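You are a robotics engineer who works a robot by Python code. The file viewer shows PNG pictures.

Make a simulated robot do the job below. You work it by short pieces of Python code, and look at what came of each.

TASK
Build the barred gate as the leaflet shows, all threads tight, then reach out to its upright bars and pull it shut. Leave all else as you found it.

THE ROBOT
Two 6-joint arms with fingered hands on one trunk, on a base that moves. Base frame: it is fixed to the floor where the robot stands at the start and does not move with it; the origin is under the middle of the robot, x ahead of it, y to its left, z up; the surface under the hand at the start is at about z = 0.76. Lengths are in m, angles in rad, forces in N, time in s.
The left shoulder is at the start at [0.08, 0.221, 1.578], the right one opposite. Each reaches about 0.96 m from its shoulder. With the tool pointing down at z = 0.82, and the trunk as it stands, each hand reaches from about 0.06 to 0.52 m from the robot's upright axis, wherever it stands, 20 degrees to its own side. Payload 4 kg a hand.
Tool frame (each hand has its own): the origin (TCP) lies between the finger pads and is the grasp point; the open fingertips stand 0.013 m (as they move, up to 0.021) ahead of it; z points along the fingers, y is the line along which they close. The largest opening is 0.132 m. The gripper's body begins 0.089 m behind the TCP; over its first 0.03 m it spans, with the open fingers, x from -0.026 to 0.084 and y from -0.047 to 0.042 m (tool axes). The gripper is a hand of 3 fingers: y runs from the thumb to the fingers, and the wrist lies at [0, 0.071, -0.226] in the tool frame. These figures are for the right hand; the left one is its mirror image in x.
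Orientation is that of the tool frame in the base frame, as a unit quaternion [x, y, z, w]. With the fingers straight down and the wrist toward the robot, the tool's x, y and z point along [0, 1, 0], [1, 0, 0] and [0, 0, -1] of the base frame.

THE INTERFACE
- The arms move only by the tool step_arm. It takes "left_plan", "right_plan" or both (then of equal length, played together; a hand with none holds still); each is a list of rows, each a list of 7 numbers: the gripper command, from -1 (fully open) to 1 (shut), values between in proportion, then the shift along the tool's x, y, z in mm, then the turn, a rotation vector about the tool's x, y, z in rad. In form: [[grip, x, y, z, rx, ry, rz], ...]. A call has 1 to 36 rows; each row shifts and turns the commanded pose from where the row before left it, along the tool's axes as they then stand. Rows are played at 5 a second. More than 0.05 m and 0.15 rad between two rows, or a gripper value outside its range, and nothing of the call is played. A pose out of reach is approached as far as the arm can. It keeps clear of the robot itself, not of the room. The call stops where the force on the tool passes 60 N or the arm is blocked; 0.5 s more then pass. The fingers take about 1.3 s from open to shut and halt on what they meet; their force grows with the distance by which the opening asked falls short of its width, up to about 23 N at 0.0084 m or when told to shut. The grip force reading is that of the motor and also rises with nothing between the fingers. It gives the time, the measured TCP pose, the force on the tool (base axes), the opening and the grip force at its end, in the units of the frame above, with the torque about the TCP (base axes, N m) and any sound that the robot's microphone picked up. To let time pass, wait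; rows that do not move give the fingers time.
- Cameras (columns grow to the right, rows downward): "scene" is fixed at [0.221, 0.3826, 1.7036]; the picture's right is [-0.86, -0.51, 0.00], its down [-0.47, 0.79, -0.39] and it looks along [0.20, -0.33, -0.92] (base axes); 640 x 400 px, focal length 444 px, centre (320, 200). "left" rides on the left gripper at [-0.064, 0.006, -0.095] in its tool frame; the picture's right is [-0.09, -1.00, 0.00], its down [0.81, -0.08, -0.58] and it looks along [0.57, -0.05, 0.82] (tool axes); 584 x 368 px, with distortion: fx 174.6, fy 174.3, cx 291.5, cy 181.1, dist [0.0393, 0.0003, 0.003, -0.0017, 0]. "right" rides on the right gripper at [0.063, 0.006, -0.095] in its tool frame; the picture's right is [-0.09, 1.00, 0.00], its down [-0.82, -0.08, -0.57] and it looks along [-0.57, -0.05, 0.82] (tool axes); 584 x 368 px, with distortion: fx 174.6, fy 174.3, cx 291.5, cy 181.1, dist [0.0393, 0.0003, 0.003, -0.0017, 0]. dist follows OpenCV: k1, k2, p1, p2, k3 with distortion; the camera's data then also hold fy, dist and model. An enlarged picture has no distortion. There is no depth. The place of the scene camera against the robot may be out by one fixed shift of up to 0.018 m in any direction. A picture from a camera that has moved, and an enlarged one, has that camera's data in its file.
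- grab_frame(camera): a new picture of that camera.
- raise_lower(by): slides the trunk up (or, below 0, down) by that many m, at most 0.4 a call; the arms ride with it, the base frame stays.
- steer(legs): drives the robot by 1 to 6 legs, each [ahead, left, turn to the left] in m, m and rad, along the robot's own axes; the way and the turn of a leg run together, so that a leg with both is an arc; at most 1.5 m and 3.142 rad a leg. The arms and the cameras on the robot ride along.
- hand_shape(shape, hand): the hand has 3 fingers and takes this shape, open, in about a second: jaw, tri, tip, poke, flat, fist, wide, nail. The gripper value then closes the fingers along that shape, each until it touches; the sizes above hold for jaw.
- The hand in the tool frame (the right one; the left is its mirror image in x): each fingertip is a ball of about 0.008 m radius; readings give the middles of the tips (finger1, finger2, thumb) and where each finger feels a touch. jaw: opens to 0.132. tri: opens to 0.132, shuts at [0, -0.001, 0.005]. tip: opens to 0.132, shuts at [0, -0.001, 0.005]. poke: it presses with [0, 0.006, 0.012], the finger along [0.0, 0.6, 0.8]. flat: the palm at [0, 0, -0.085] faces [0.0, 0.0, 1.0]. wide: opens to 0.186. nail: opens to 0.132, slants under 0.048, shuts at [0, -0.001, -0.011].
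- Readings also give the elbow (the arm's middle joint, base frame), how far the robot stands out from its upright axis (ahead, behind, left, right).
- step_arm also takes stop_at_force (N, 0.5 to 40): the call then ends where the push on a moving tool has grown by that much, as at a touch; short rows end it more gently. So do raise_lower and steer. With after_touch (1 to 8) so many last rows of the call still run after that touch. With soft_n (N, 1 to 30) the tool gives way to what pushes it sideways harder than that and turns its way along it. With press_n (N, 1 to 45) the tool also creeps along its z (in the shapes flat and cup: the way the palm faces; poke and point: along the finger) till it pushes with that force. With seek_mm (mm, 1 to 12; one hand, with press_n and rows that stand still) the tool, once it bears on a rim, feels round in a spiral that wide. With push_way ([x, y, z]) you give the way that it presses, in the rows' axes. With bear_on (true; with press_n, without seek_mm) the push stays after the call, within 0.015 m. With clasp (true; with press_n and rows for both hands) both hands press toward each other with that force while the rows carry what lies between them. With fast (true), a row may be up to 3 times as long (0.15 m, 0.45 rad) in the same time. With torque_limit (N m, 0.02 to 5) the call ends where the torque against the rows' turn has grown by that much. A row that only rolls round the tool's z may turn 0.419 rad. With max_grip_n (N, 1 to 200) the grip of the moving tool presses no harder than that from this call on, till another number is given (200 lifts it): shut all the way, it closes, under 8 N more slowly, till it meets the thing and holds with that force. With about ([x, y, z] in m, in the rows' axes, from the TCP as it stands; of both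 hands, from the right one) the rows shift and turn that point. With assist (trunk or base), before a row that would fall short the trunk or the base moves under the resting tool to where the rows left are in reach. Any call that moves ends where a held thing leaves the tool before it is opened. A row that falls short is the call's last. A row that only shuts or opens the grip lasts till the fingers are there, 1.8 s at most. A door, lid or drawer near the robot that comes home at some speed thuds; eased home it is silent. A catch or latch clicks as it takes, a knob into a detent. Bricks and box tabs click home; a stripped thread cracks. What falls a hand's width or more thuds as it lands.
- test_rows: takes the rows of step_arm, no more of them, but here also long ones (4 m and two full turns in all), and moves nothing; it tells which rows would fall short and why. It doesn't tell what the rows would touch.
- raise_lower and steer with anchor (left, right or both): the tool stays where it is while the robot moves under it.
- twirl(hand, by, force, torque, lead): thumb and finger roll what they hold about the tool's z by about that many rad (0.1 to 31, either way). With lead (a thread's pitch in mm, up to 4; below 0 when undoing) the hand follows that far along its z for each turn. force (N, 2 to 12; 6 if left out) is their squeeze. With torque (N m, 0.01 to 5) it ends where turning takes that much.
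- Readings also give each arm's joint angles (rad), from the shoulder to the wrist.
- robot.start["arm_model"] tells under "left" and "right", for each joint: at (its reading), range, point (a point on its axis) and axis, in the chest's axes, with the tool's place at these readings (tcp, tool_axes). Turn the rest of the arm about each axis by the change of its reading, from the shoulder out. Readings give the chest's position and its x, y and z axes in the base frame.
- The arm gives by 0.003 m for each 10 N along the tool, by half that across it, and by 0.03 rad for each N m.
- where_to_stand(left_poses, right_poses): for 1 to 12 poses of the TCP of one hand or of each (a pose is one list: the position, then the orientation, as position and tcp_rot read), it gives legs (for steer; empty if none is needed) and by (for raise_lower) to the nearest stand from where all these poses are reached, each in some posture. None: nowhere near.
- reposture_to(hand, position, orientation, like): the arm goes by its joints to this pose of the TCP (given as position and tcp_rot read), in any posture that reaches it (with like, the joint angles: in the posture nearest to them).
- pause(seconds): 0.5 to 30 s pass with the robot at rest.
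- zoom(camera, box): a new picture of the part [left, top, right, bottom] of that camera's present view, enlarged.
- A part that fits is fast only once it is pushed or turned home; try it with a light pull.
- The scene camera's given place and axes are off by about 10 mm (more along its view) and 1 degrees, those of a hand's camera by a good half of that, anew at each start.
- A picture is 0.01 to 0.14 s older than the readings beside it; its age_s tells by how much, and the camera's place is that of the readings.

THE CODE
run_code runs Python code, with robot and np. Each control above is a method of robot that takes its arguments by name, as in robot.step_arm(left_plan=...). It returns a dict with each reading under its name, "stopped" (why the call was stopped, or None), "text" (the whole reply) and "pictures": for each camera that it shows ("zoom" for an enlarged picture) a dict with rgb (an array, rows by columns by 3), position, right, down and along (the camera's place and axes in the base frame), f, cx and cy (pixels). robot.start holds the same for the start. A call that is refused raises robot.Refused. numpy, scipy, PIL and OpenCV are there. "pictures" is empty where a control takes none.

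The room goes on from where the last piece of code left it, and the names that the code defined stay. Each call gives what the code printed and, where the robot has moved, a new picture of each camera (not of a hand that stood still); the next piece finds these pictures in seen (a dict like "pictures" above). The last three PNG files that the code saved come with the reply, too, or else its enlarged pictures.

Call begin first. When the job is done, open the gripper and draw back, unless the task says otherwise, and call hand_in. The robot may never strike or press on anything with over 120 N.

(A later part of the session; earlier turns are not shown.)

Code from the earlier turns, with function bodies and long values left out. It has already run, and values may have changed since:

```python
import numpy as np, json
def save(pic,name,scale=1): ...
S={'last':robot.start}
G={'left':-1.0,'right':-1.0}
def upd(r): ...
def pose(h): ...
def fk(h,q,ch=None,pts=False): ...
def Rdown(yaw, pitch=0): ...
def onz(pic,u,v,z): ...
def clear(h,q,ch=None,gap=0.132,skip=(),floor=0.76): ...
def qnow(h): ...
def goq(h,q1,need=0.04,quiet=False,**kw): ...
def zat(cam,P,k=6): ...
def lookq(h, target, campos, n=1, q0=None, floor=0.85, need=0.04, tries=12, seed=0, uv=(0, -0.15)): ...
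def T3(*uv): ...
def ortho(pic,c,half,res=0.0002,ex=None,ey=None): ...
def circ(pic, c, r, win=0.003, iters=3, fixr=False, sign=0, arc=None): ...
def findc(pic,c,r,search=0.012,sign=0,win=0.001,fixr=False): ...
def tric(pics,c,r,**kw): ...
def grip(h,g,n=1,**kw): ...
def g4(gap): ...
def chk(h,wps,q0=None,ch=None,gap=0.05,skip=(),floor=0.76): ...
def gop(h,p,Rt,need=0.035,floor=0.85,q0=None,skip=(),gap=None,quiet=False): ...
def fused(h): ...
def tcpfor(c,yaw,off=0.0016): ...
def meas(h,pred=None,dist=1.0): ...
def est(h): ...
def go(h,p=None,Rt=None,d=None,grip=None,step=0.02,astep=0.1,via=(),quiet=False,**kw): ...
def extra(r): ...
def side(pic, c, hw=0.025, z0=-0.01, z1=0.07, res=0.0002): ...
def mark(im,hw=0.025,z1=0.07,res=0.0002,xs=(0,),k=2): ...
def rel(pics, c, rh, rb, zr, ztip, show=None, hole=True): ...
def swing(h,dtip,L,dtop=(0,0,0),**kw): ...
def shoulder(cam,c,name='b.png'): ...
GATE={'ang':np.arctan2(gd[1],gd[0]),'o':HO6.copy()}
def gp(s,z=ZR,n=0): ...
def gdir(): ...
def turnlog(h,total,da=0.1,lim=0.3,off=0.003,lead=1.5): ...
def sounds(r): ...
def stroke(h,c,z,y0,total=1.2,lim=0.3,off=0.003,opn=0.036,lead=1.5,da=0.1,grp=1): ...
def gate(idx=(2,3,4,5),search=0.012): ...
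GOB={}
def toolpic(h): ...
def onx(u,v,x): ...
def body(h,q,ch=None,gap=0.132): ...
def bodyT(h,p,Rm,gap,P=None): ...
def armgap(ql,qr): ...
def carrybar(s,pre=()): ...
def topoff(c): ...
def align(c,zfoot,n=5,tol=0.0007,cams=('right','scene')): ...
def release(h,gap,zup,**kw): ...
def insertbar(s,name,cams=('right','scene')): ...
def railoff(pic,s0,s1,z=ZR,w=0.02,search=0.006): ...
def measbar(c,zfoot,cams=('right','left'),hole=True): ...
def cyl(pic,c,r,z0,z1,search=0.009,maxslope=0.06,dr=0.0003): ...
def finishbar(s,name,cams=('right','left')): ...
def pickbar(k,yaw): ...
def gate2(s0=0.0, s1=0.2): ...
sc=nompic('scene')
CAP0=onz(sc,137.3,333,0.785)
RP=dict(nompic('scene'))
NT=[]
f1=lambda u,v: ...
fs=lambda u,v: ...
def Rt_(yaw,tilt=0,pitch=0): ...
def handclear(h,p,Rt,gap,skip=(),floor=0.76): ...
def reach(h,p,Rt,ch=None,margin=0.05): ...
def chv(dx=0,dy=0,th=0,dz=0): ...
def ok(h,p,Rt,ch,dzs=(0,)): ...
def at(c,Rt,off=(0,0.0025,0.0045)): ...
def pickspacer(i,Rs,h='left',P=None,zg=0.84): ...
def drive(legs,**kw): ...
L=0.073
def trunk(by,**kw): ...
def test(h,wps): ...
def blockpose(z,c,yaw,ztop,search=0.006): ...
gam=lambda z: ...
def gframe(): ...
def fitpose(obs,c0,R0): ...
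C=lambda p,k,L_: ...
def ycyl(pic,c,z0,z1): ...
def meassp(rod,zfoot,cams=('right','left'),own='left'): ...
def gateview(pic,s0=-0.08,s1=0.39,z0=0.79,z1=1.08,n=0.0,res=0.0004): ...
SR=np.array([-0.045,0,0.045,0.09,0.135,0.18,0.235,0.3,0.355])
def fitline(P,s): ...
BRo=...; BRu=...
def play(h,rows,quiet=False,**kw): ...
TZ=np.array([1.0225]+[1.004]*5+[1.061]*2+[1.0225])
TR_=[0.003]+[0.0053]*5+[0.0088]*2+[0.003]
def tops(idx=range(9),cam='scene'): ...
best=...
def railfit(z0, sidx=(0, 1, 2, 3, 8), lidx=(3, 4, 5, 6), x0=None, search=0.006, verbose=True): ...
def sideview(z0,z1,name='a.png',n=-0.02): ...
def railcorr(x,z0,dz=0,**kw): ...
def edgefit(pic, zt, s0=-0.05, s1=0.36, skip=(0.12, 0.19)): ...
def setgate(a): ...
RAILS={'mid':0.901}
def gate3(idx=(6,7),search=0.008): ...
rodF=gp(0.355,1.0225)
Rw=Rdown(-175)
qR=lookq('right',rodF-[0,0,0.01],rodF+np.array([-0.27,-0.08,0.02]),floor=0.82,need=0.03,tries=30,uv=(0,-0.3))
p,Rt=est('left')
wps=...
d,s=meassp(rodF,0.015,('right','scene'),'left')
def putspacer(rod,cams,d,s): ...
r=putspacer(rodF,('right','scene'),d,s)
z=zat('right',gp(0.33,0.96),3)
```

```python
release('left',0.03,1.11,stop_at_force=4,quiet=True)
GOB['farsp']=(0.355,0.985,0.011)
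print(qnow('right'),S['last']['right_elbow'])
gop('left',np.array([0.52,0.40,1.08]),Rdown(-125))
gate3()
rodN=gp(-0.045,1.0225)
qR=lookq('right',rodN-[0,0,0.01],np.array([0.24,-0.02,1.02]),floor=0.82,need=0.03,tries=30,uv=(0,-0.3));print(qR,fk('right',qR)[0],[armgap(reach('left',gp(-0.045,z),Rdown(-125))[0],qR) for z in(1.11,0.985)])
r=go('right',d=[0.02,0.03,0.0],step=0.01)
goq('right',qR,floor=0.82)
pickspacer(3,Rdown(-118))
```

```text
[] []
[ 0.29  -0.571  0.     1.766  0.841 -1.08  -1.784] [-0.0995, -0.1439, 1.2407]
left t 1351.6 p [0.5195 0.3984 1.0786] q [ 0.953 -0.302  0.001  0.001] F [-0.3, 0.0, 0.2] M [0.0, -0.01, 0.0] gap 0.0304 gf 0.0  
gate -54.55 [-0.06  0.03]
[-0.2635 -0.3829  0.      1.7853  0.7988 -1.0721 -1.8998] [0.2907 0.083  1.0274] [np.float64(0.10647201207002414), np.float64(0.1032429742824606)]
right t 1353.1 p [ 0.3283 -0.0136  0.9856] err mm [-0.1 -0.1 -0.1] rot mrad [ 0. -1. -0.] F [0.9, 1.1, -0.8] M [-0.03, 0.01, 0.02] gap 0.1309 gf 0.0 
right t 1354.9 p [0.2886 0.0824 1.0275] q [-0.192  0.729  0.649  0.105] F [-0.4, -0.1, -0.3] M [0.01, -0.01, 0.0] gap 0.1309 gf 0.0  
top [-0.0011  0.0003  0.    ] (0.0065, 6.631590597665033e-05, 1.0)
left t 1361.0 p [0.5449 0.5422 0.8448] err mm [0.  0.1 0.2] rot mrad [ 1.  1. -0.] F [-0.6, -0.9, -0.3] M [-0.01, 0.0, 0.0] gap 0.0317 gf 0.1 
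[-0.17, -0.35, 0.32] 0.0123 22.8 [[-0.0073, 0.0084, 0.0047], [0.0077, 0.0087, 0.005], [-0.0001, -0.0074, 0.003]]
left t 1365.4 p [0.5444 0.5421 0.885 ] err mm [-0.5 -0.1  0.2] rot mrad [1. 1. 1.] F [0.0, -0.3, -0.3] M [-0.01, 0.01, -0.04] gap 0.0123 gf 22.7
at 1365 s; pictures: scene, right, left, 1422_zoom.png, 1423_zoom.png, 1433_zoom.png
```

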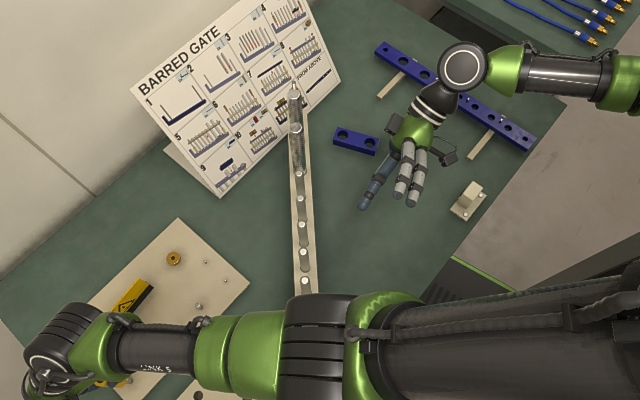

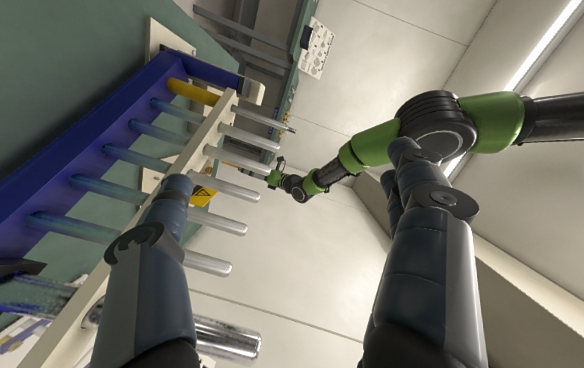

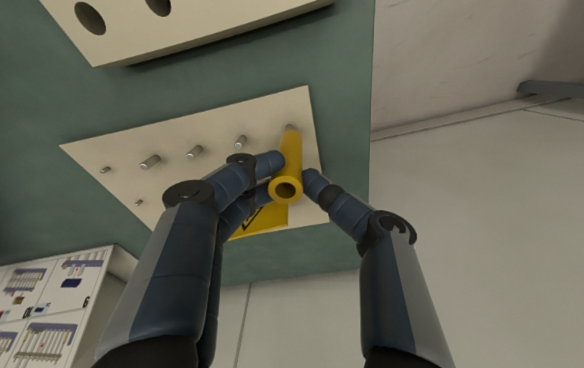

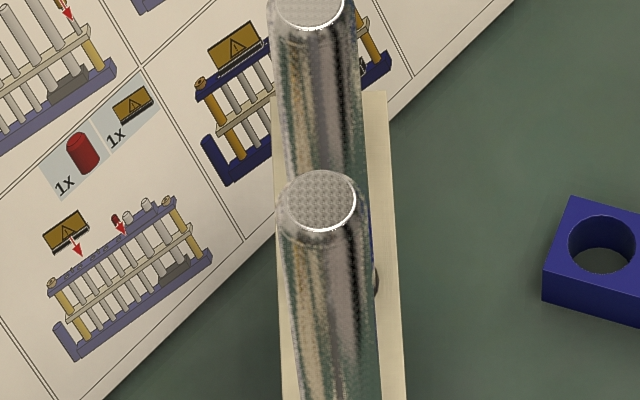

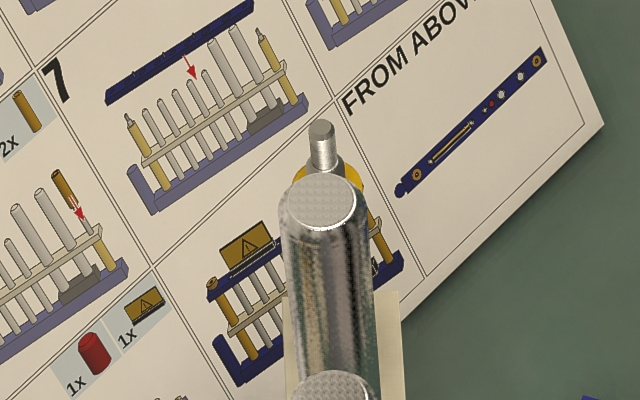

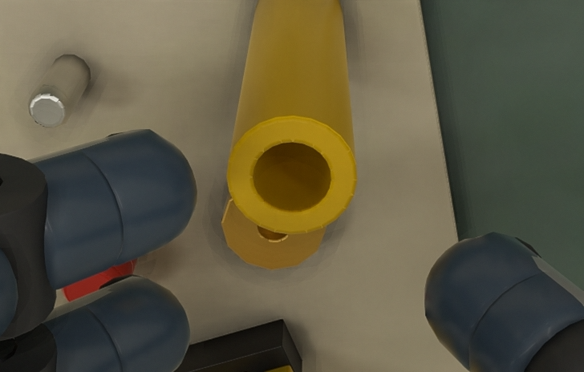

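```python
p,Rt=est('left');Rw=Rdown(-125)
wps=[(np.array([p[0],p[1],1.0]),Rt),(np.array([0.40,0.38,1.115]),Rw),(at([*rodN[:2],1.11],Rw),Rw)]
test('left',wps+[(at([*rodN[:2],0.98],Rw),Rw)]);r=go('left',*wps[-1],via=wps[:-1],step=0.02);assert not r['stopped']
go('left',at([*rodN[:2],1.108],Rw),Rw,quiet=True)
d,s=meassp(rodN,0.015,('right','left'),'left')
```

```text
every row is in reach
left t 1371.9 p [0.3058 0.2882 1.1149] err mm [-0.2  0.2  0.4] rot mrad [2. 1. 3.] F [0.0, 0.2, -0.8] M [-0.04, 0.01, -0.01] gap 0.0123 gf 23.1 
 | right rod -0.9 off 1.8 slope -0.016 n 321 | left rod 0.2 off -1.9 slope 0.004 n 226 => [2.1 1. ] [-0.015  0.005]
at 1373 s; pictures: scene, left, a.png
```

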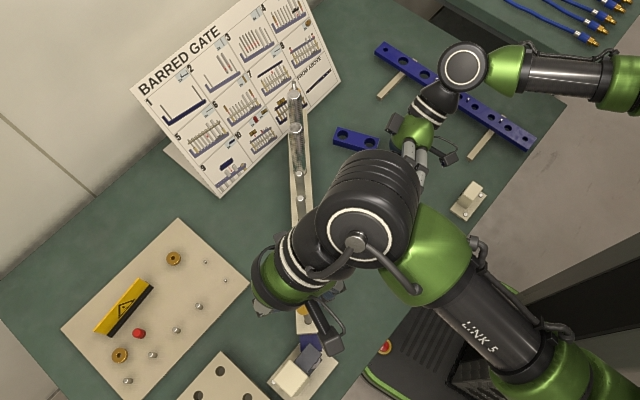

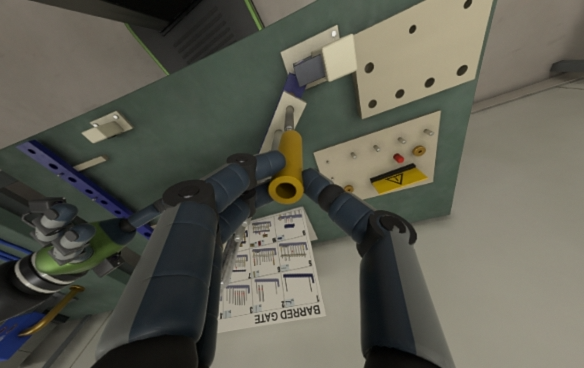

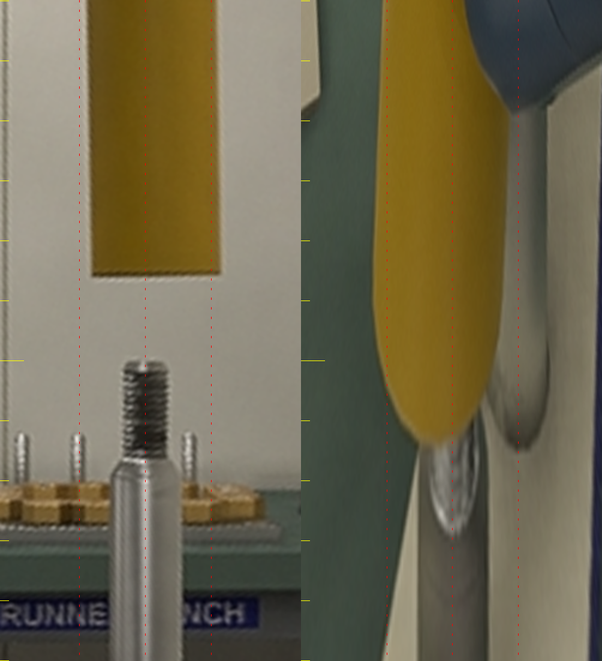

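```python
r=putspacer(rodN,('right','left'),np.array([0.0022,0.0016,0]),np.array([-0.022,-0.028,0]))
z=zat('right',gp(-0.02,0.95),3);save(gateview(z,-0.1,0.05,0.87,1.05,res=0.0003),'b.png')
```

```text
| right rod -0.7 off 0.1 slope 0.000 n 321 | left rod 0.6 off 0.4 slope -0.029 n 232 => [-0.  -0.5] [0.007 0.03 ]
left t 1381.0 p [0.3051 0.2883 0.984 ] err mm [-0.3  1.1 14. ] rot mrad [ 2. -1. -1.] F [-1.2, -0.4, 2.3] M [-0.04, -0.02, 0.05] gap 0.0124 gf 23.3 stopped in row 32 (left hand): the force on the tool changed by as much as was asked; the commanded pose now lies on the row's line, as far along as the tool got
[]
at 1381 s; pictures: scene, left, a.png, b.png
```

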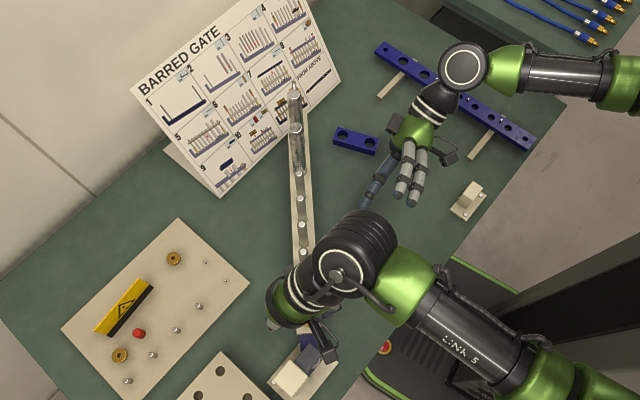

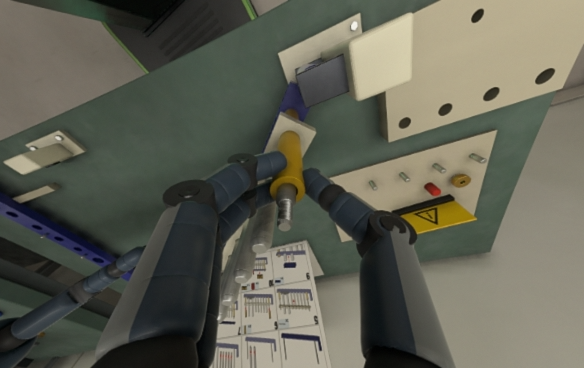

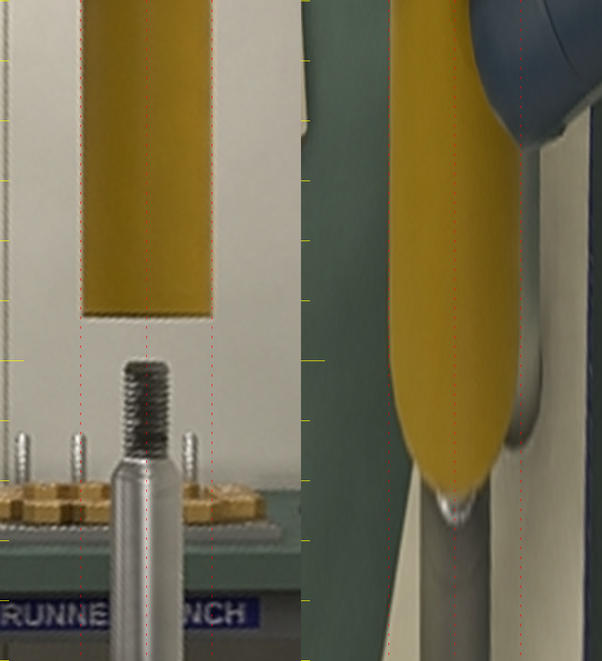

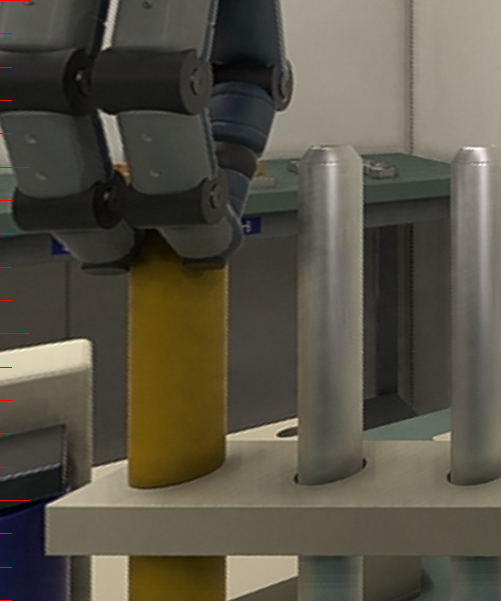

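```python
release('left',0.03,1.10,stop_at_force=4,quiet=True)
GOB['nearsp']=(-0.045,0.985,0.011);setgate(GATE['ang'])
gB=BRo+BRu*0.152;yB=np.degrees(np.arctan2(BRu[1],BRu[0]))-90;RBl=Rdown(yB);print(gB,yB)
for dy in(-0.12,-0.14):
    for dz in(-0.13,-0.16,-0.19):
        ch=chv(-0.03,dy,0,dz);print(dy,dz,[(q[[1,3,5]].round(2).tolist(),round(float(e),3)) for q,e in[reach('left',np.r_[gB[:2],z],RBl,ch) for z in(0.786,0.81)]])
qpark=np.array([0.95,-0.12,0,2.3,0,-1.03,-2.03]);print(fk('right',qpark,chv(-0.03,-0.13,0,-0.16),pts=True))
```

```text
[] []
[ 0.3051 -0.3581  0.7875] -99.15523327392842
-0.12 -0.13 [([0.82, 0.21, -1.63], 0.005), ([0.71, 0.51, -1.81], 0.0)]
-0.12 -0.16 [([0.69, 0.57, -1.85], 0.0), ([0.64, 0.74, -1.95], 0.0)]
-0.12 -0.19 [([0.64, 0.74, -1.96], 0.004), ([0.7, 0.67, -1.96], 0.021)]
-0.14 -0.13 [([0.67, 0.52, -1.77], 0.0), ([0.6, 0.72, -1.89], 0.0)]
-0.14 -0.16 [([0.59, 0.75, -1.92], 0.0), ([0.59, 0.8, -1.96], 0.01)]
-0.14 -0.19 [([0.6, 0.79, -1.96], 0.014), ([0.65, 0.74, -1.96], 0.032)]
(array([ 0.393 , -0.6937,  1.0798]), array([[-0.5715,  0.1368,  0.8092],
       [ 0.041 ,  0.9895, -0.1384],
       [-0.8196, -0.0459, -0.5711]]), [array([ 0.0477, -0.353 ,  1.5212]), array([ 0.048 , -0.3528,  1.4176]), array([ 0.0448, -0.3465,  1.0407]), array([ 0.1095, -0.4371,  1.0723]), array([ 0.2202, -0.5925,  1.2055]), array([ 0.2574, -0.6445,  1.1769])])
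at 1388 s; pictures: scene, left
```

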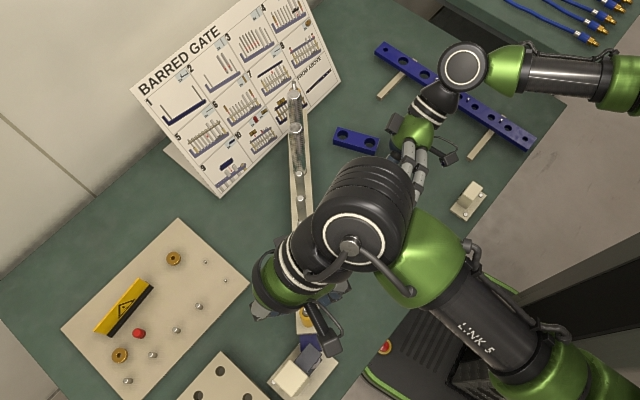

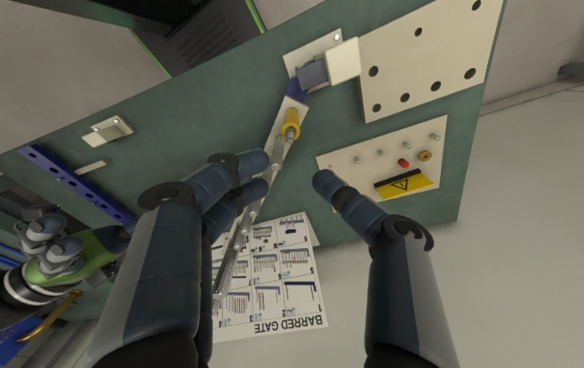

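```python
grip('right',g4(0.04))
qpark=np.array([0.88,-0.14,0,2.33,-0.11,-1.03,-2.03])
q=qnow('right');goq('right',np.array([0.1,-0.2,0,2.1,0.3,-1.05,-1.95]),floor=0.84,quiet=True);goq('right',qpark,floor=0.84)
r=upd(robot.hand_shape(shape='jaw',hand='left'));G['left']=-1;grip('left',g4(0.058))
gop('left',np.array([0.36,0.10,1.11]),Rdown(-160))
b=S['last']['robot x, y, heading'];r=drive([[-0.03-b[0],-0.135-b[1],0]])
wps=[(np.array([0.33,-0.2,1.02]),Rdown(-150)),(np.array([*gB[:2],0.97]),Rdown(-125)),(np.array([*gB[:2],0.95]),RBl)]
chk('left',wps,q0=qnow('left'),gap=0.06);test('left',wps);print(armgap(reach('left',*wps[-1])[0],qnow('right')))
```

```text
right t 1396.4 p [ 0.414  -0.5196  1.2346] q [ 0.033  0.897 -0.076  0.434] F [0.4, -0.5, -1.1] M [0.0, 0.01, 0.01] gap 0.0408 gf 0.1  
left t 1401.9 p [0.3596 0.0993 1.111 ] q [ 0.819 -0.573  0.001  0.   ] F [0.4, -0.1, 0.3] M [0.0, 0.01, 0.01] gap 0.0573 gf 0.1  
base [-0.0313, -0.1291, -0.005]  []
[ 0.33 -0.2   1.02] [-0.97  0.04  1.76 -0.7  -1.7  -1.78] err 0.0 elbow [0.08 0.05 1.2 ] (0.1957, 'H0')
[ 0.305 -0.358  0.97 ] [-1.16  0.5   0.97 -0.6  -1.83 -1.07] err 0.0 elbow [ 0.13 -0.11  1.27] (0.1967, 'table')
[ 0.305 -0.358  0.95 ] [-1.12  0.63  0.69 -0.39 -1.9  -0.62] err 0.0 elbow [ 0.16 -0.14  1.3 ] (0.1767, 'table')
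every row is in reach
0.046465003106135425
at 1404 s; pictures: scene, right, left
```

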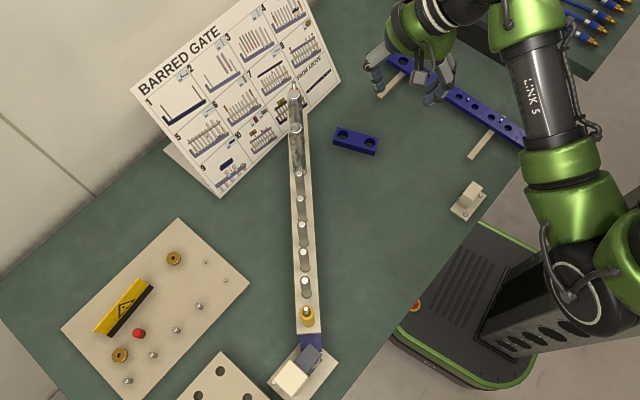

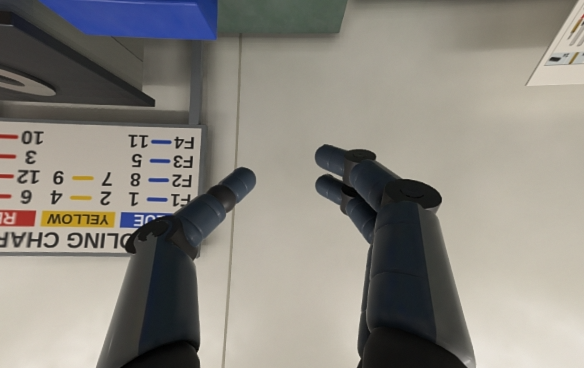

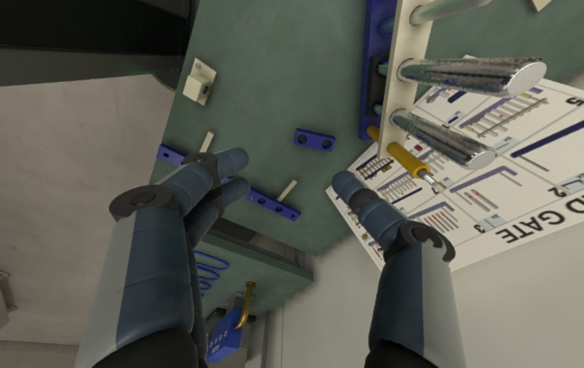

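```python
r=go('left',*wps[-1],via=wps[:-1],step=0.025);assert not r['stopped']
r=trunk(-0.142,stop_at_force=5);print([l for l in r['text'].split('\n') if 'reach' in l]);assert pose('left')[0][2]<0.815
go('left',np.array([*gB[:2],0.812]),RBl)
z=zat('left',gB+BRu*0.02,2.0);oo=[]
for s in(0.135,0.18,0.235):
    c0=BRo+BRu*s;f=findc(z,c0,0.0131 if s>0.2 else 0.00875,search=0.004,fixr=True);print(s,((f[0]-c0)*1000).round(1),f[3]);oo.append(f[0]-c0)
gB2=gB+0.5*np.median(oo,0)+BRu*0.0
r=go('left',np.array([*gB2[:2],0.7862]),RBl,step=0.005,stop_at_force=3);assert not r['stopped']
r=grip('left',1,6,max_grip_n=200);print(r['left_mean force'],r['left_finger_gap'],r['left_grasp_force'],r.get('left_touch'))
meas('left');r=go('left',d=[0,0,0.018],step=0.003,stop_at_force=15)
r=upd(robot.pause(seconds=1.5));print(r['left_mean force'],r['left_moment'],r.get('left_touch'))
```

```text
left t 1409.1 p [ 0.3035 -0.3588  0.9501] err mm [-1.7 -0.7  0.1] rot mrad [ 4. -1.  1.] F [0.4, 0.6, -0.8] M [0.01, -0.01, 0.01] gap 0.0573 gf 0.1 
trunk [-0.688, 0.152] [-0.0303, -0.1326, 1.4363]  []
[]
left t 1419.4 p [ 0.3049 -0.3578  0.8118] err mm [-0.2  0.3 -0.2] rot mrad [ 2. -0. -1.] F [-0.6, 0.3, 0.1] M [0.0, -0.01, 0.0] gap 0.0573 gf 0.0 
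0.135 [ 0.7 -0.6  0. ] 0.9666666666666667
0.18 [ 1.  -0.6  0. ] 0.9666666666666667
0.235 [ 1.2 -0.7  0. ] 0.8222222222222222
left t 1421.3 p [ 0.3055 -0.3583  0.7862] err mm [-0.2  0.1 -0. ] rot mrad [-3.  2. -0.] F [0.6, -0.1, 0.2] M [-0.02, 0.0, -0.01] gap 0.0573 gf 0.0 
[0.05, 0.72, 0.1] 0.0367 23.3 [[-0.0129, 0.0203, 0.0047], [0.012, 0.0205, 0.0044], [-0.0001, -0.0202, 0.0032]]
left t 1425.4 p [ 0.3055 -0.358   0.804 ] err mm [0.6 0.  0.7] rot mrad [ 1. -0. -0.] F [-0.7, -0.4, -5.5] M [-0.02, -0.04, -0.02] gap 0.0364 gf 22.9 
[0.27, 0.3, -5.64] [0.03, 0.01, 0.0] [[-0.0117, 0.0206, 0.0056], [0.0115, 0.0208, 0.0049], [-0.0004, -0.0184, 0.0031]]
at 1427 s; pictures: scene, right, left, 1483_zoom.png
```

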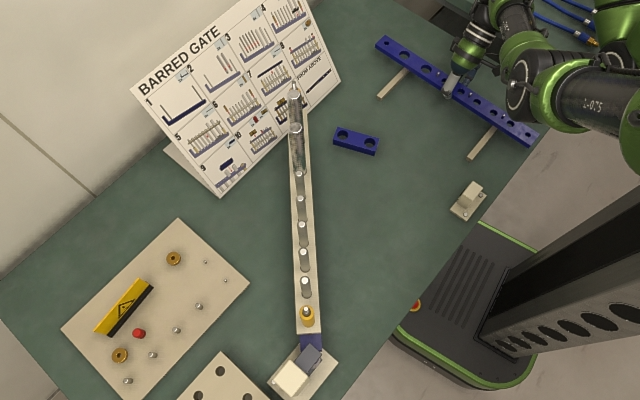

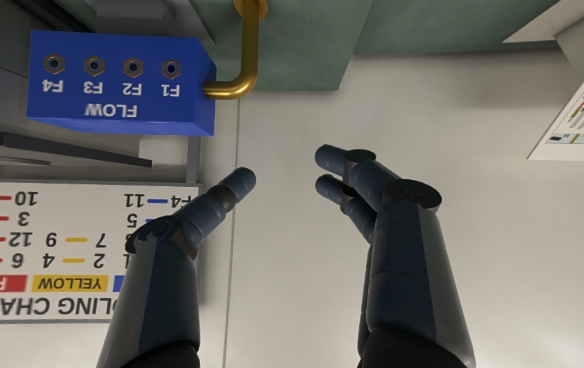

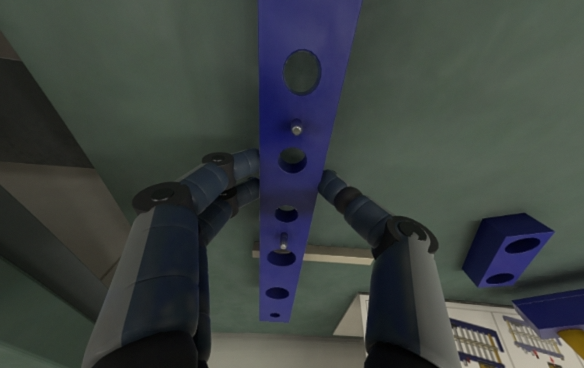

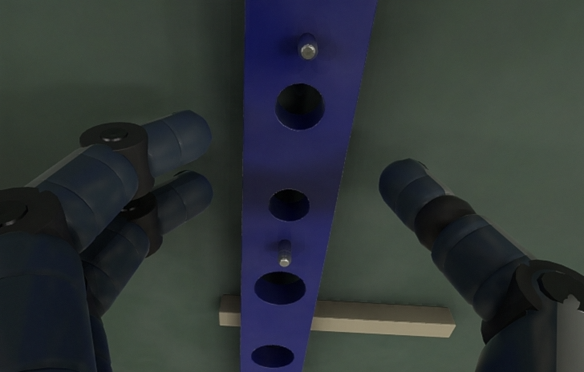

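```python
r=trunk(0.142)
gate3();yG=np.degrees(GATE['ang'])-90;RG=Rdown(yG)
wps=[(np.array([0.31,-0.29,0.965]),Rdown(-120)),(np.array([0.31,-0.15,1.0]),RG),(gp(0.17,1.105,-0.16),RG),(gp(0.152,1.105),RG)]
chk('left',wps,q0=qnow('left'),gap=0.04);test('left',wps)
r=go('left',*wps[-2],via=wps[:-2],step=0.012,astep=0.05);assert not r['stopped']
x_=railfit  # placeholder to keep name
r=go('left',*wps[-1],step=0.012);assert not r['stopped']
grip('right',-1)
q=qnow('right');print(min(armgap(qnow('left'),q+(best-q)*t) for t in np.linspace(0,1,20)))
goq('right',best,floor=0.84)
x=railfit(1.105);sideview(0.98,1.13)
```

```text
trunk [-0.83, 0.01] [-0.0289, -0.1315, 1.5761]  []
gate -54.57 [-0.05  0.02]
[ 0.31  -0.29   0.965] [-1.09  0.32  1.24 -0.61 -1.92 -1.11] err 0.0 elbow [ 0.12 -0.05  1.23] (0.1917, 'table')
[ 0.31 -0.15  1.  ] [-0.94 -0.09  1.85 -0.7  -1.7  -1.7 ] err 0.0 elbow [0.05 0.09 1.2 ] (0.1764, 'H0')
[0.299 0.018 1.105] [-0.52 -0.37  2.4  -0.62 -1.67 -2.18] err 0.0 elbow [-0.04  0.14  1.21] (0.1327, 'H1')
[0.419 0.125 1.105] [-0.01 -0.11  2.18 -0.39 -1.48 -2.59] err 0.0 elbow [0.04 0.09 1.2 ] (0.0678, 'H1')
every row is in reach
left t 1437.8 p [0.2985 0.0179 1.1074] err mm [-0.4 -0.1  2.4] rot mrad [4. 2. 2.] F [0.1, 0.2, -5.1] M [-0.04, 0.0, -0.02] gap 0.037 gf 22.5 
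left t 1442.0 p [0.4189 0.1248 1.1039] err mm [ 0.1 -0.7 -1.1] rot mrad [ 1. -6.  2.] F [-0.1, -0.6, -5.9] M [-0.01, -0.03, 0.02] gap 0.037 gf 22.6 
0.12247910072225734
right t 1448.0 p [ 0.3149 -0.078   1.0465] q [-0.019  0.762  0.616  0.201] F [0.4, -0.2, 0.5] M [0.02, 0.0, -0.02] gap 0.1315 gf 0.0  
rail du,dn,dz mm [ 0.6  1.9 -0.8] yaw,pitch mrad [ 7.5 43.4] used ['s0', 's1', 's2', 's3', 's8', 'l3', 'l4', 'l5', 'l6'] rms 0.13 left bias [-0.4 -1.2  0.1]
at 1448 s; pictures: scene, right, left, a.png
```

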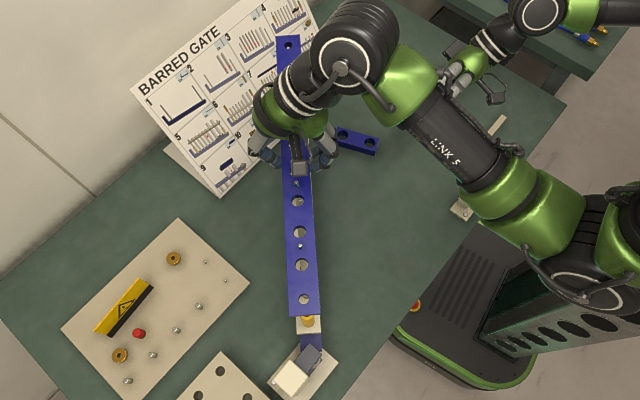

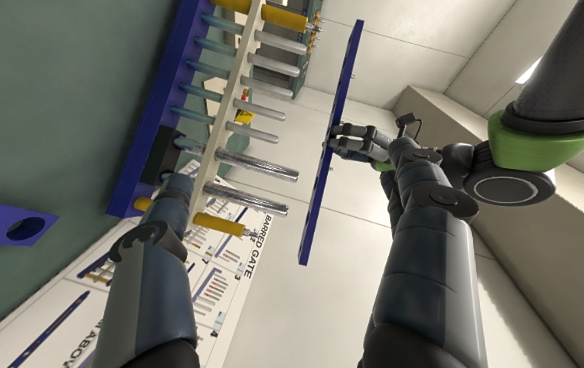

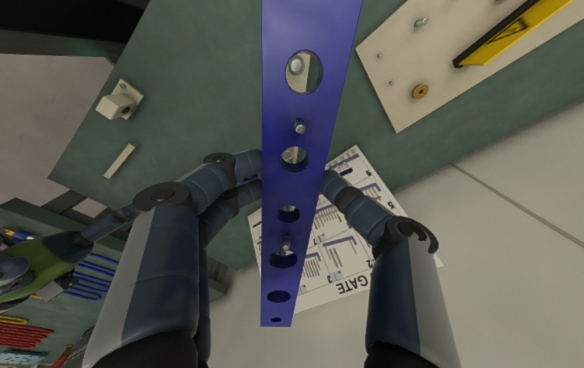

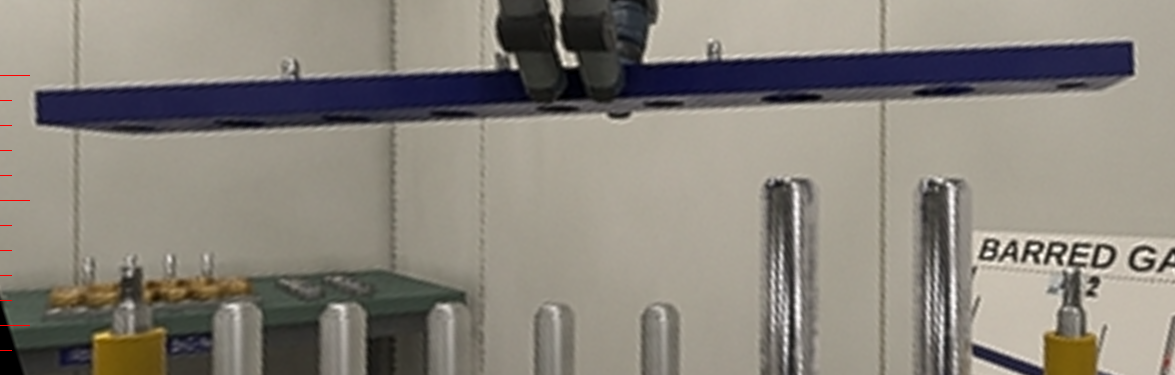

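```python
railcorr(x,1.105,-0.018)
x=railfit(1.087);assert abs(x[4])<0.02 and abs(x[1])<0.002
r=railcorr(x,1.087,-0.006,stop_at_force=4,step=0.003,quiet=True)
x=railfit(1.081,search=0.004)
r=railcorr(x,1.081,-0.038,stop_at_force=4,step=0.003)
if not r['stopped']:
    x=railfit(1.043,search=0.003)
    r=railcorr(x,1.043,-0.012,stop_at_force=4,step=0.003)
if not r['stopped']:
    x=railfit(1.031,search=0.003,sidx=(0,1,2,3,8),lidx=(3,4,5))
    r=railcorr(x,1.031,-0.03,stop_at_force=7,step=0.0015);print(sounds(r))
sideview(0.95,1.08)
```

```text
left t 1449.4 p [0.4171 0.125  1.0869] err mm [0.  0.8 0.1] rot mrad [-1.  1.  0.] F [-0.5, 0.0, -5.0] M [0.02, 0.0, 0.02] gap 0.037 gf 23.6 
rail du,dn,dz mm [-0.3 -0.9  1.1] yaw,pitch mrad [-1.1 -2.7] used ['s0', 's1', 's2', 's3', 's8', 'l3', 'l4', 'l5', 'l6'] rms 0.08 left bias [-0.4 -0.5  0.2]
rail du,dn,dz mm [ 0.2 -0.3 -0.6] yaw,pitch mrad [-1.9 -0.4] used ['s0', 's1', 's2', 's3', 's8', 'l3', 'l4', 'l5', 'l6'] rms 0.08 left bias [ 0.  -1.5 -0.1]
left t 1453.6 p [0.4179 0.1253 1.0419] err mm [ 0.  -0.2 -0.1] rot mrad [-2.  0. -1.] F [-0.1, -0.4, -5.2] M [0.0, -0.01, -0.01] gap 0.037 gf 23.4 
rail du,dn,dz mm [ 0.2 -0.1  0. ] yaw,pitch mrad [-0.7  9.9] used ['s0', 's1', 's2', 's3', 's8', 'l3', 'l4', 'l5', 'l6'] rms 0.09 left bias [ 0.1 -0.9  0.1]
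left t 1455.0 p [0.4179 0.1257 1.0299] err mm [ 0.   0.2 -0. ] rot mrad [-2. -0. -1.] F [0.3, -0.2, -5.2] M [0.01, 0.03, 0.02] gap 0.0361 gf 23.0 
rail du,dn,dz mm [-0.6 -0.6 -0.1] yaw,pitch mrad [ 1.4 18.5] used ['s0', 's1', 's2', 's3', 's8', 'l3', 'l4', 'l5'] rms 0.05 left bias [-0.1 -0.5 -0.1]
left t 1459.4 p [0.4176 0.125  1.0074] err mm [-1.1 -0.6  7.5] rot mrad [-6.  0. -0.] F [0.9, -1.1, -2.6] M [0.01, -0.07, -0.03] gap 0.036 gf 23.0 stopped in row 20 (left hand): the force on the tool changed by as much as was asked; the commanded pose now lies on the row's line, as far along as the tool got
[]
at 1459 s; pictures: scene, left, a.png
```

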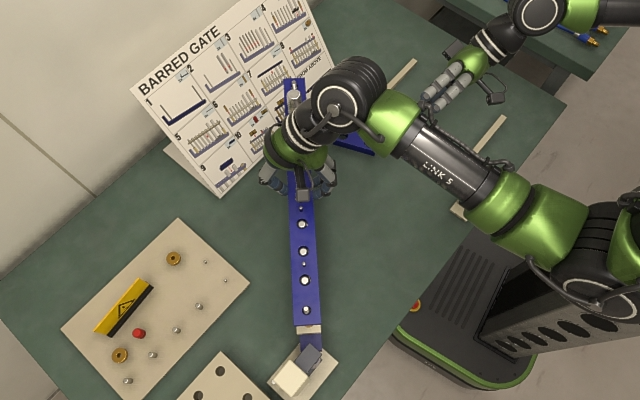

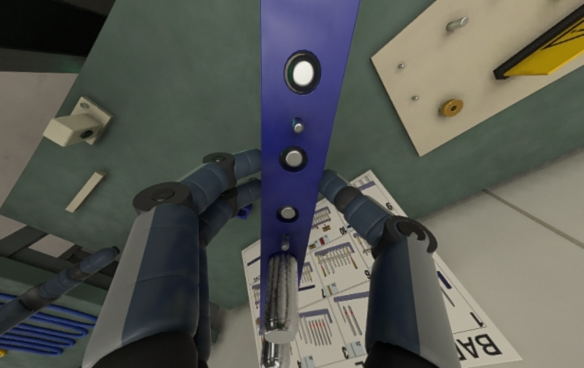

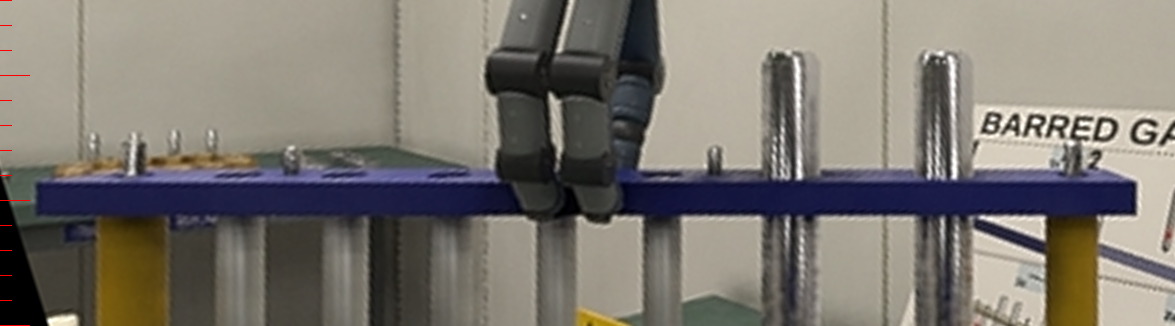

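```python
release('left',0.056,1.10,stop_at_force=4,quiet=True)
RAILS['top']=1.001;setgate(GATE['ang'])
z=zat('right',gp(-0.045,1.01),6);im1=gateview(z,-0.07,-0.02,0.98,1.03,res=0.0001)
z=zat('right',gp(0.355,1.01),6);im2=gateview(z,0.33,0.38,0.98,1.03,res=0.0001)
save(np.hstack([im1[:500,:500],im2[:500,:500]]),'a.png')
NT0b=findc(RP,onz(sc,172.7,258,0.782),0.0042,search=0.004,sign=1);print(NT0b,NT[1])
NT[0]=NT0b[0]
for dx,dy,dz in((0,0.04,-0.08),(0,0.04,-0.14),(0.02,0.1,-0.08),(0.02,0.1,-0.12)):
    ch=chv(dx,dy,0,dz);print(dx,dy,dz,[(q[[1,3,5,6]].round(2).tolist(),round(float(e),3),clear('left',q,ch,gap=0.04,floor=0.7)) for q,e in[reach('left',np.r_[p[:2],0.783],Rdown(y),ch) for p,y in((NT[0],-140),(NT[1],-130),(CAP0,-130))]])
print([(y,handclear('left',gp(0.355,1.023),Rdown(y),0.038,skip=('farrod','farsp','top0','top1'))) for y in range(-200,-90,10)])
```

```text
[] []
(array([0.6221, 0.3126, 0.782 ]), np.float64(0.004243555985968239), 8.307335016578573e-05, 1.0) [0.5892 0.5145 0.7819]
0 0.04 -0.08 [([0.41, 0.77, -0.73, -2.06], 0.0, (0.0312, 'sign2')), ([0.5, 0.63, -0.56, -2.28], 0.0, (0.0336, 'sign1')), ([0.39, 0.81, -0.67, -2.22], 0.0, (0.011, 'sign2'))]
0 0.04 -0.14 [([0.33, 1.1, -0.92, -2.24], 0.0, (-0.0206, 'nearrod')), ([0.39, 1.01, -0.8, -2.48], 0.0, (0.0107, 'top1')), ([0.31, 1.12, -0.87, -2.39], 0.0, (-0.0113, 'nearrod'))]
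0.02 0.1 -0.08 [([0.34, 0.88, -0.83, -1.97], 0.0, (0.0269, 'nearrod')), ([0.32, 0.91, -0.71, -2.24], 0.0, (0.0336, 'sign1')), ([0.26, 1.0, -0.78, -2.15], 0.0, (0.011, 'sign2'))]
0.02 0.1 -0.12 [([0.29, 1.09, -0.95, -2.08], 0.0, (-0.0128, 'nearrod')), ([0.27, 1.12, -0.83, -2.35], 0.0, (0.0276, 'top1')), ([0.22, 1.19, -0.9, -2.25], 0.0, (0.011, 'sign2'))]
[(-200, (-0.004, 'H0')), (-190, (0.0038, 'H0')), (-180, (0.0114, 'H0')), (-170, (0.017, 'H0')), (-160, (0.022, 'H0')), (-150, (0.0272, 'H0')), (-140, (0.0323, 'H0')), (-130, (0.034, 'H0')), (-120, (0.0292, 'H0')), (-110, (0.023, 'H0')), (-100, (0.016, 'H0'))]
at 1465 s; pictures: scene, left, a.png
```

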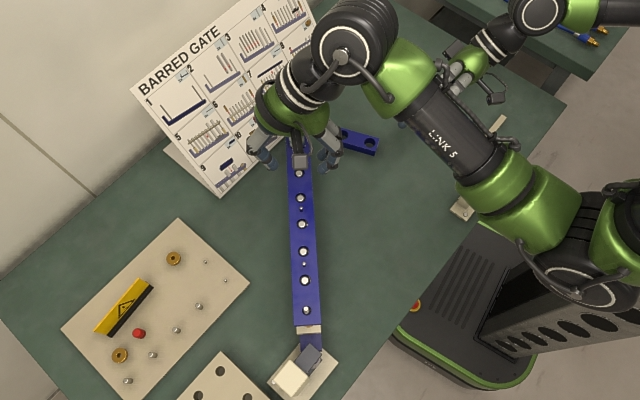

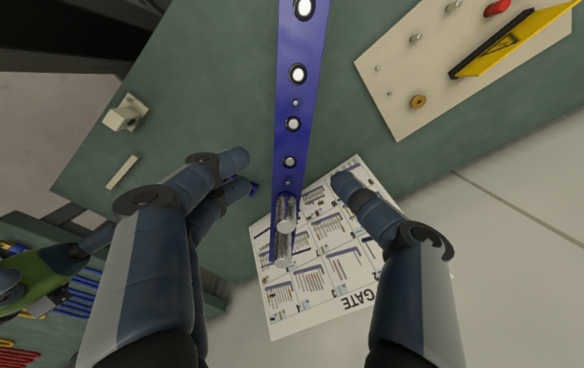

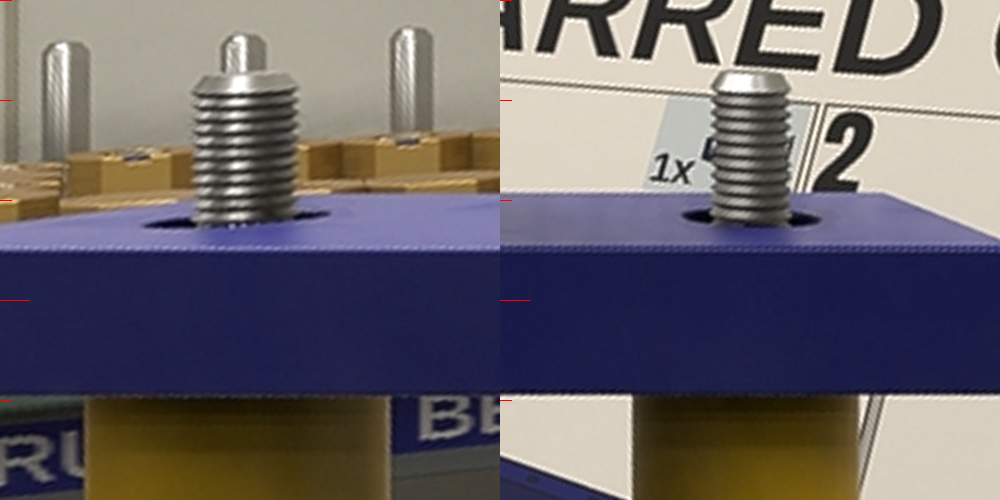

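```python
import inspect
r=robot.grab_frame(camera='scene')
print(r['text'][:1500])
from PIL import Image
Image.fromarray(r['pictures']['scene']['rgb']).resize((1280,800)).save('s.png')
```

```text
taken
at 1465 s; pictures: s.png
```

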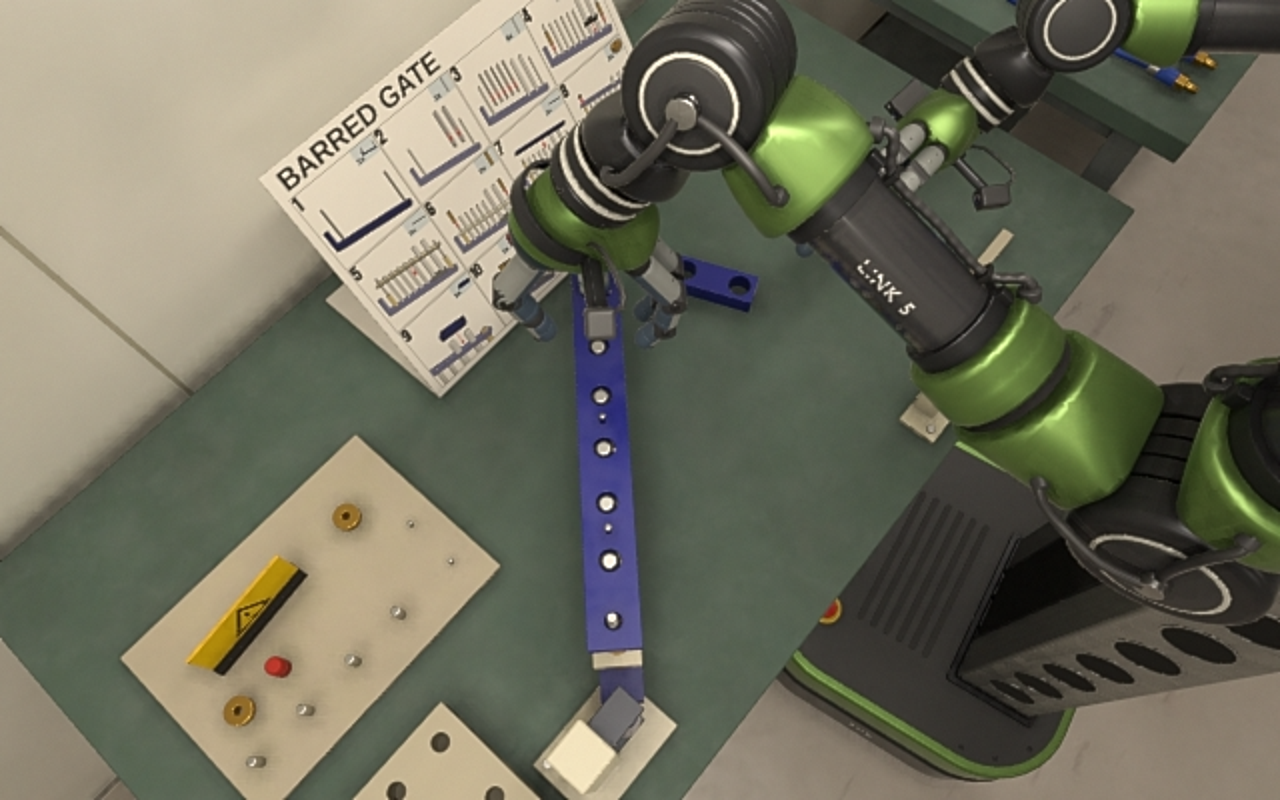

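```python
print(pose('left'),pose('right'))
print(np.round(qnow('left'),2),np.round(qnow('right'),2))
```

```text
(array([0.4158, 0.126 , 1.1005]), Rotation.from_matrix(array([[ 0.5736, -0.8184, -0.0359],
                            [-0.817 , -0.5747,  0.0479],
                            [-0.0599,  0.0018, -0.9982]]))) (array([ 0.3154, -0.0781,  1.0465]), Rotation.from_matrix(array([[-0.9191, -0.2771,  0.28  ],
                            [ 0.2162,  0.2395,  0.9465],
                            [-0.3294,  0.9305, -0.1602]])))
[-0.05 -0.1   0.    2.17 -0.45 -1.51 -2.6 ] [-0.39 -0.47  0.    1.93  0.52 -0.85 -1.3 ]
at 1465 s; pictures: none, as the robot has not moved
```

```python
QPARK=np.array([0.88,-0.14,0,2.33,-0.11,-1.03,-2.03])
print(fk('right',QPARK)[0])
goq('right',QPARK,floor=0.9)
x,y,th=S['last']['robot x, y, heading']
drive([[0.0-x,0.04-y,-th]])
print(pose('left')[0],pose('right')[0])
```

```text
[ 0.3931 -0.6815  1.2374]
right t 1469.8 p [ 0.3919 -0.6836  1.2371] q [ 0.031  0.898 -0.078  0.433] F [0.1, -0.1, 0.7] M [-0.01, -0.01, 0.01] gap 0.1315 gf 0.0  
base [-0.0038, 0.0372, 0.005]  []
[0.4454 0.2927 1.102 ] [ 0.4257 -0.5169  1.2365]
at 1471 s; pictures: scene, right, left
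```

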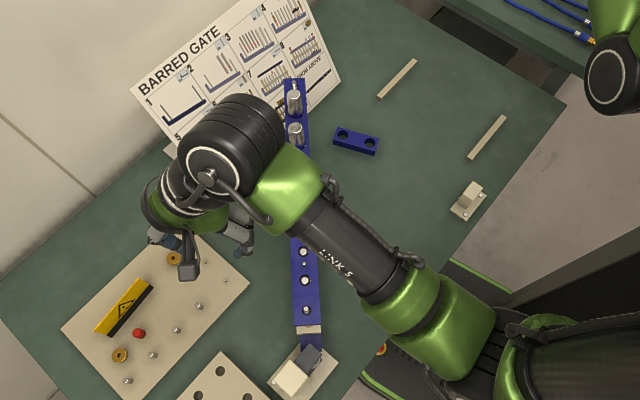

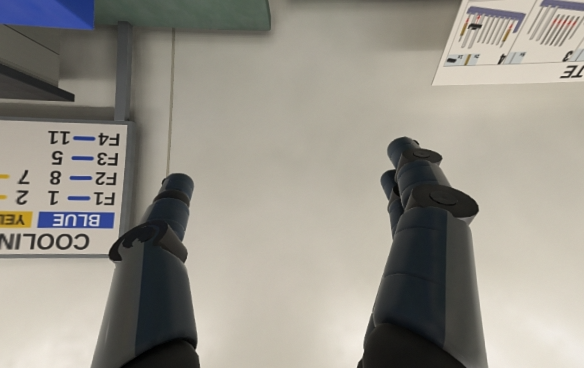

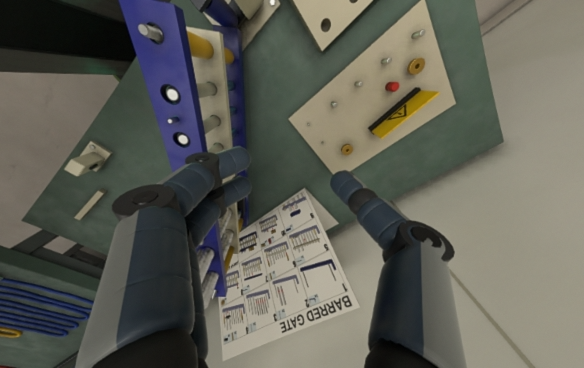

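```python
z1=robot.zoom(camera='left',box=[220,180,340,300])['pictures']['zoom']
Image.fromarray(z1['rgb'][::-1,::-1]).resize((1100,1100),Image.LANCZOS).save('a.png')
z2=robot.zoom(camera='scene',box=[235,20,345,130])['pictures']['zoom']
Image.fromarray(z2['rgb']).resize((1000,1000),Image.LANCZOS).save('b.png')
print(z1['rgb'].shape,z2['rgb'].shape)
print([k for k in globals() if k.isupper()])
```

```text
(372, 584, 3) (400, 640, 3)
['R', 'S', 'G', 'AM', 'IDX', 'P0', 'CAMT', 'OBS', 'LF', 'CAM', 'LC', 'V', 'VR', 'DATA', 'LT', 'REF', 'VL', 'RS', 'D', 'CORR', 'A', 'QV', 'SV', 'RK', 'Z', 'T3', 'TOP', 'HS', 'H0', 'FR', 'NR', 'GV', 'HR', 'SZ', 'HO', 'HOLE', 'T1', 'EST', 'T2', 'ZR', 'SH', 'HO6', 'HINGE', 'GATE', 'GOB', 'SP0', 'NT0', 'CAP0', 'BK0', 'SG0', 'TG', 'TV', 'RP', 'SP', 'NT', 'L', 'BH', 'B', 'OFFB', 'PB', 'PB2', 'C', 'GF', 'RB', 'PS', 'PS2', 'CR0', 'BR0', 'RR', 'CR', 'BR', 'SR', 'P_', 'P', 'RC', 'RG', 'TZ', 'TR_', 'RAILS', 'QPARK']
at 1471 s; pictures: a.png, b.png
```

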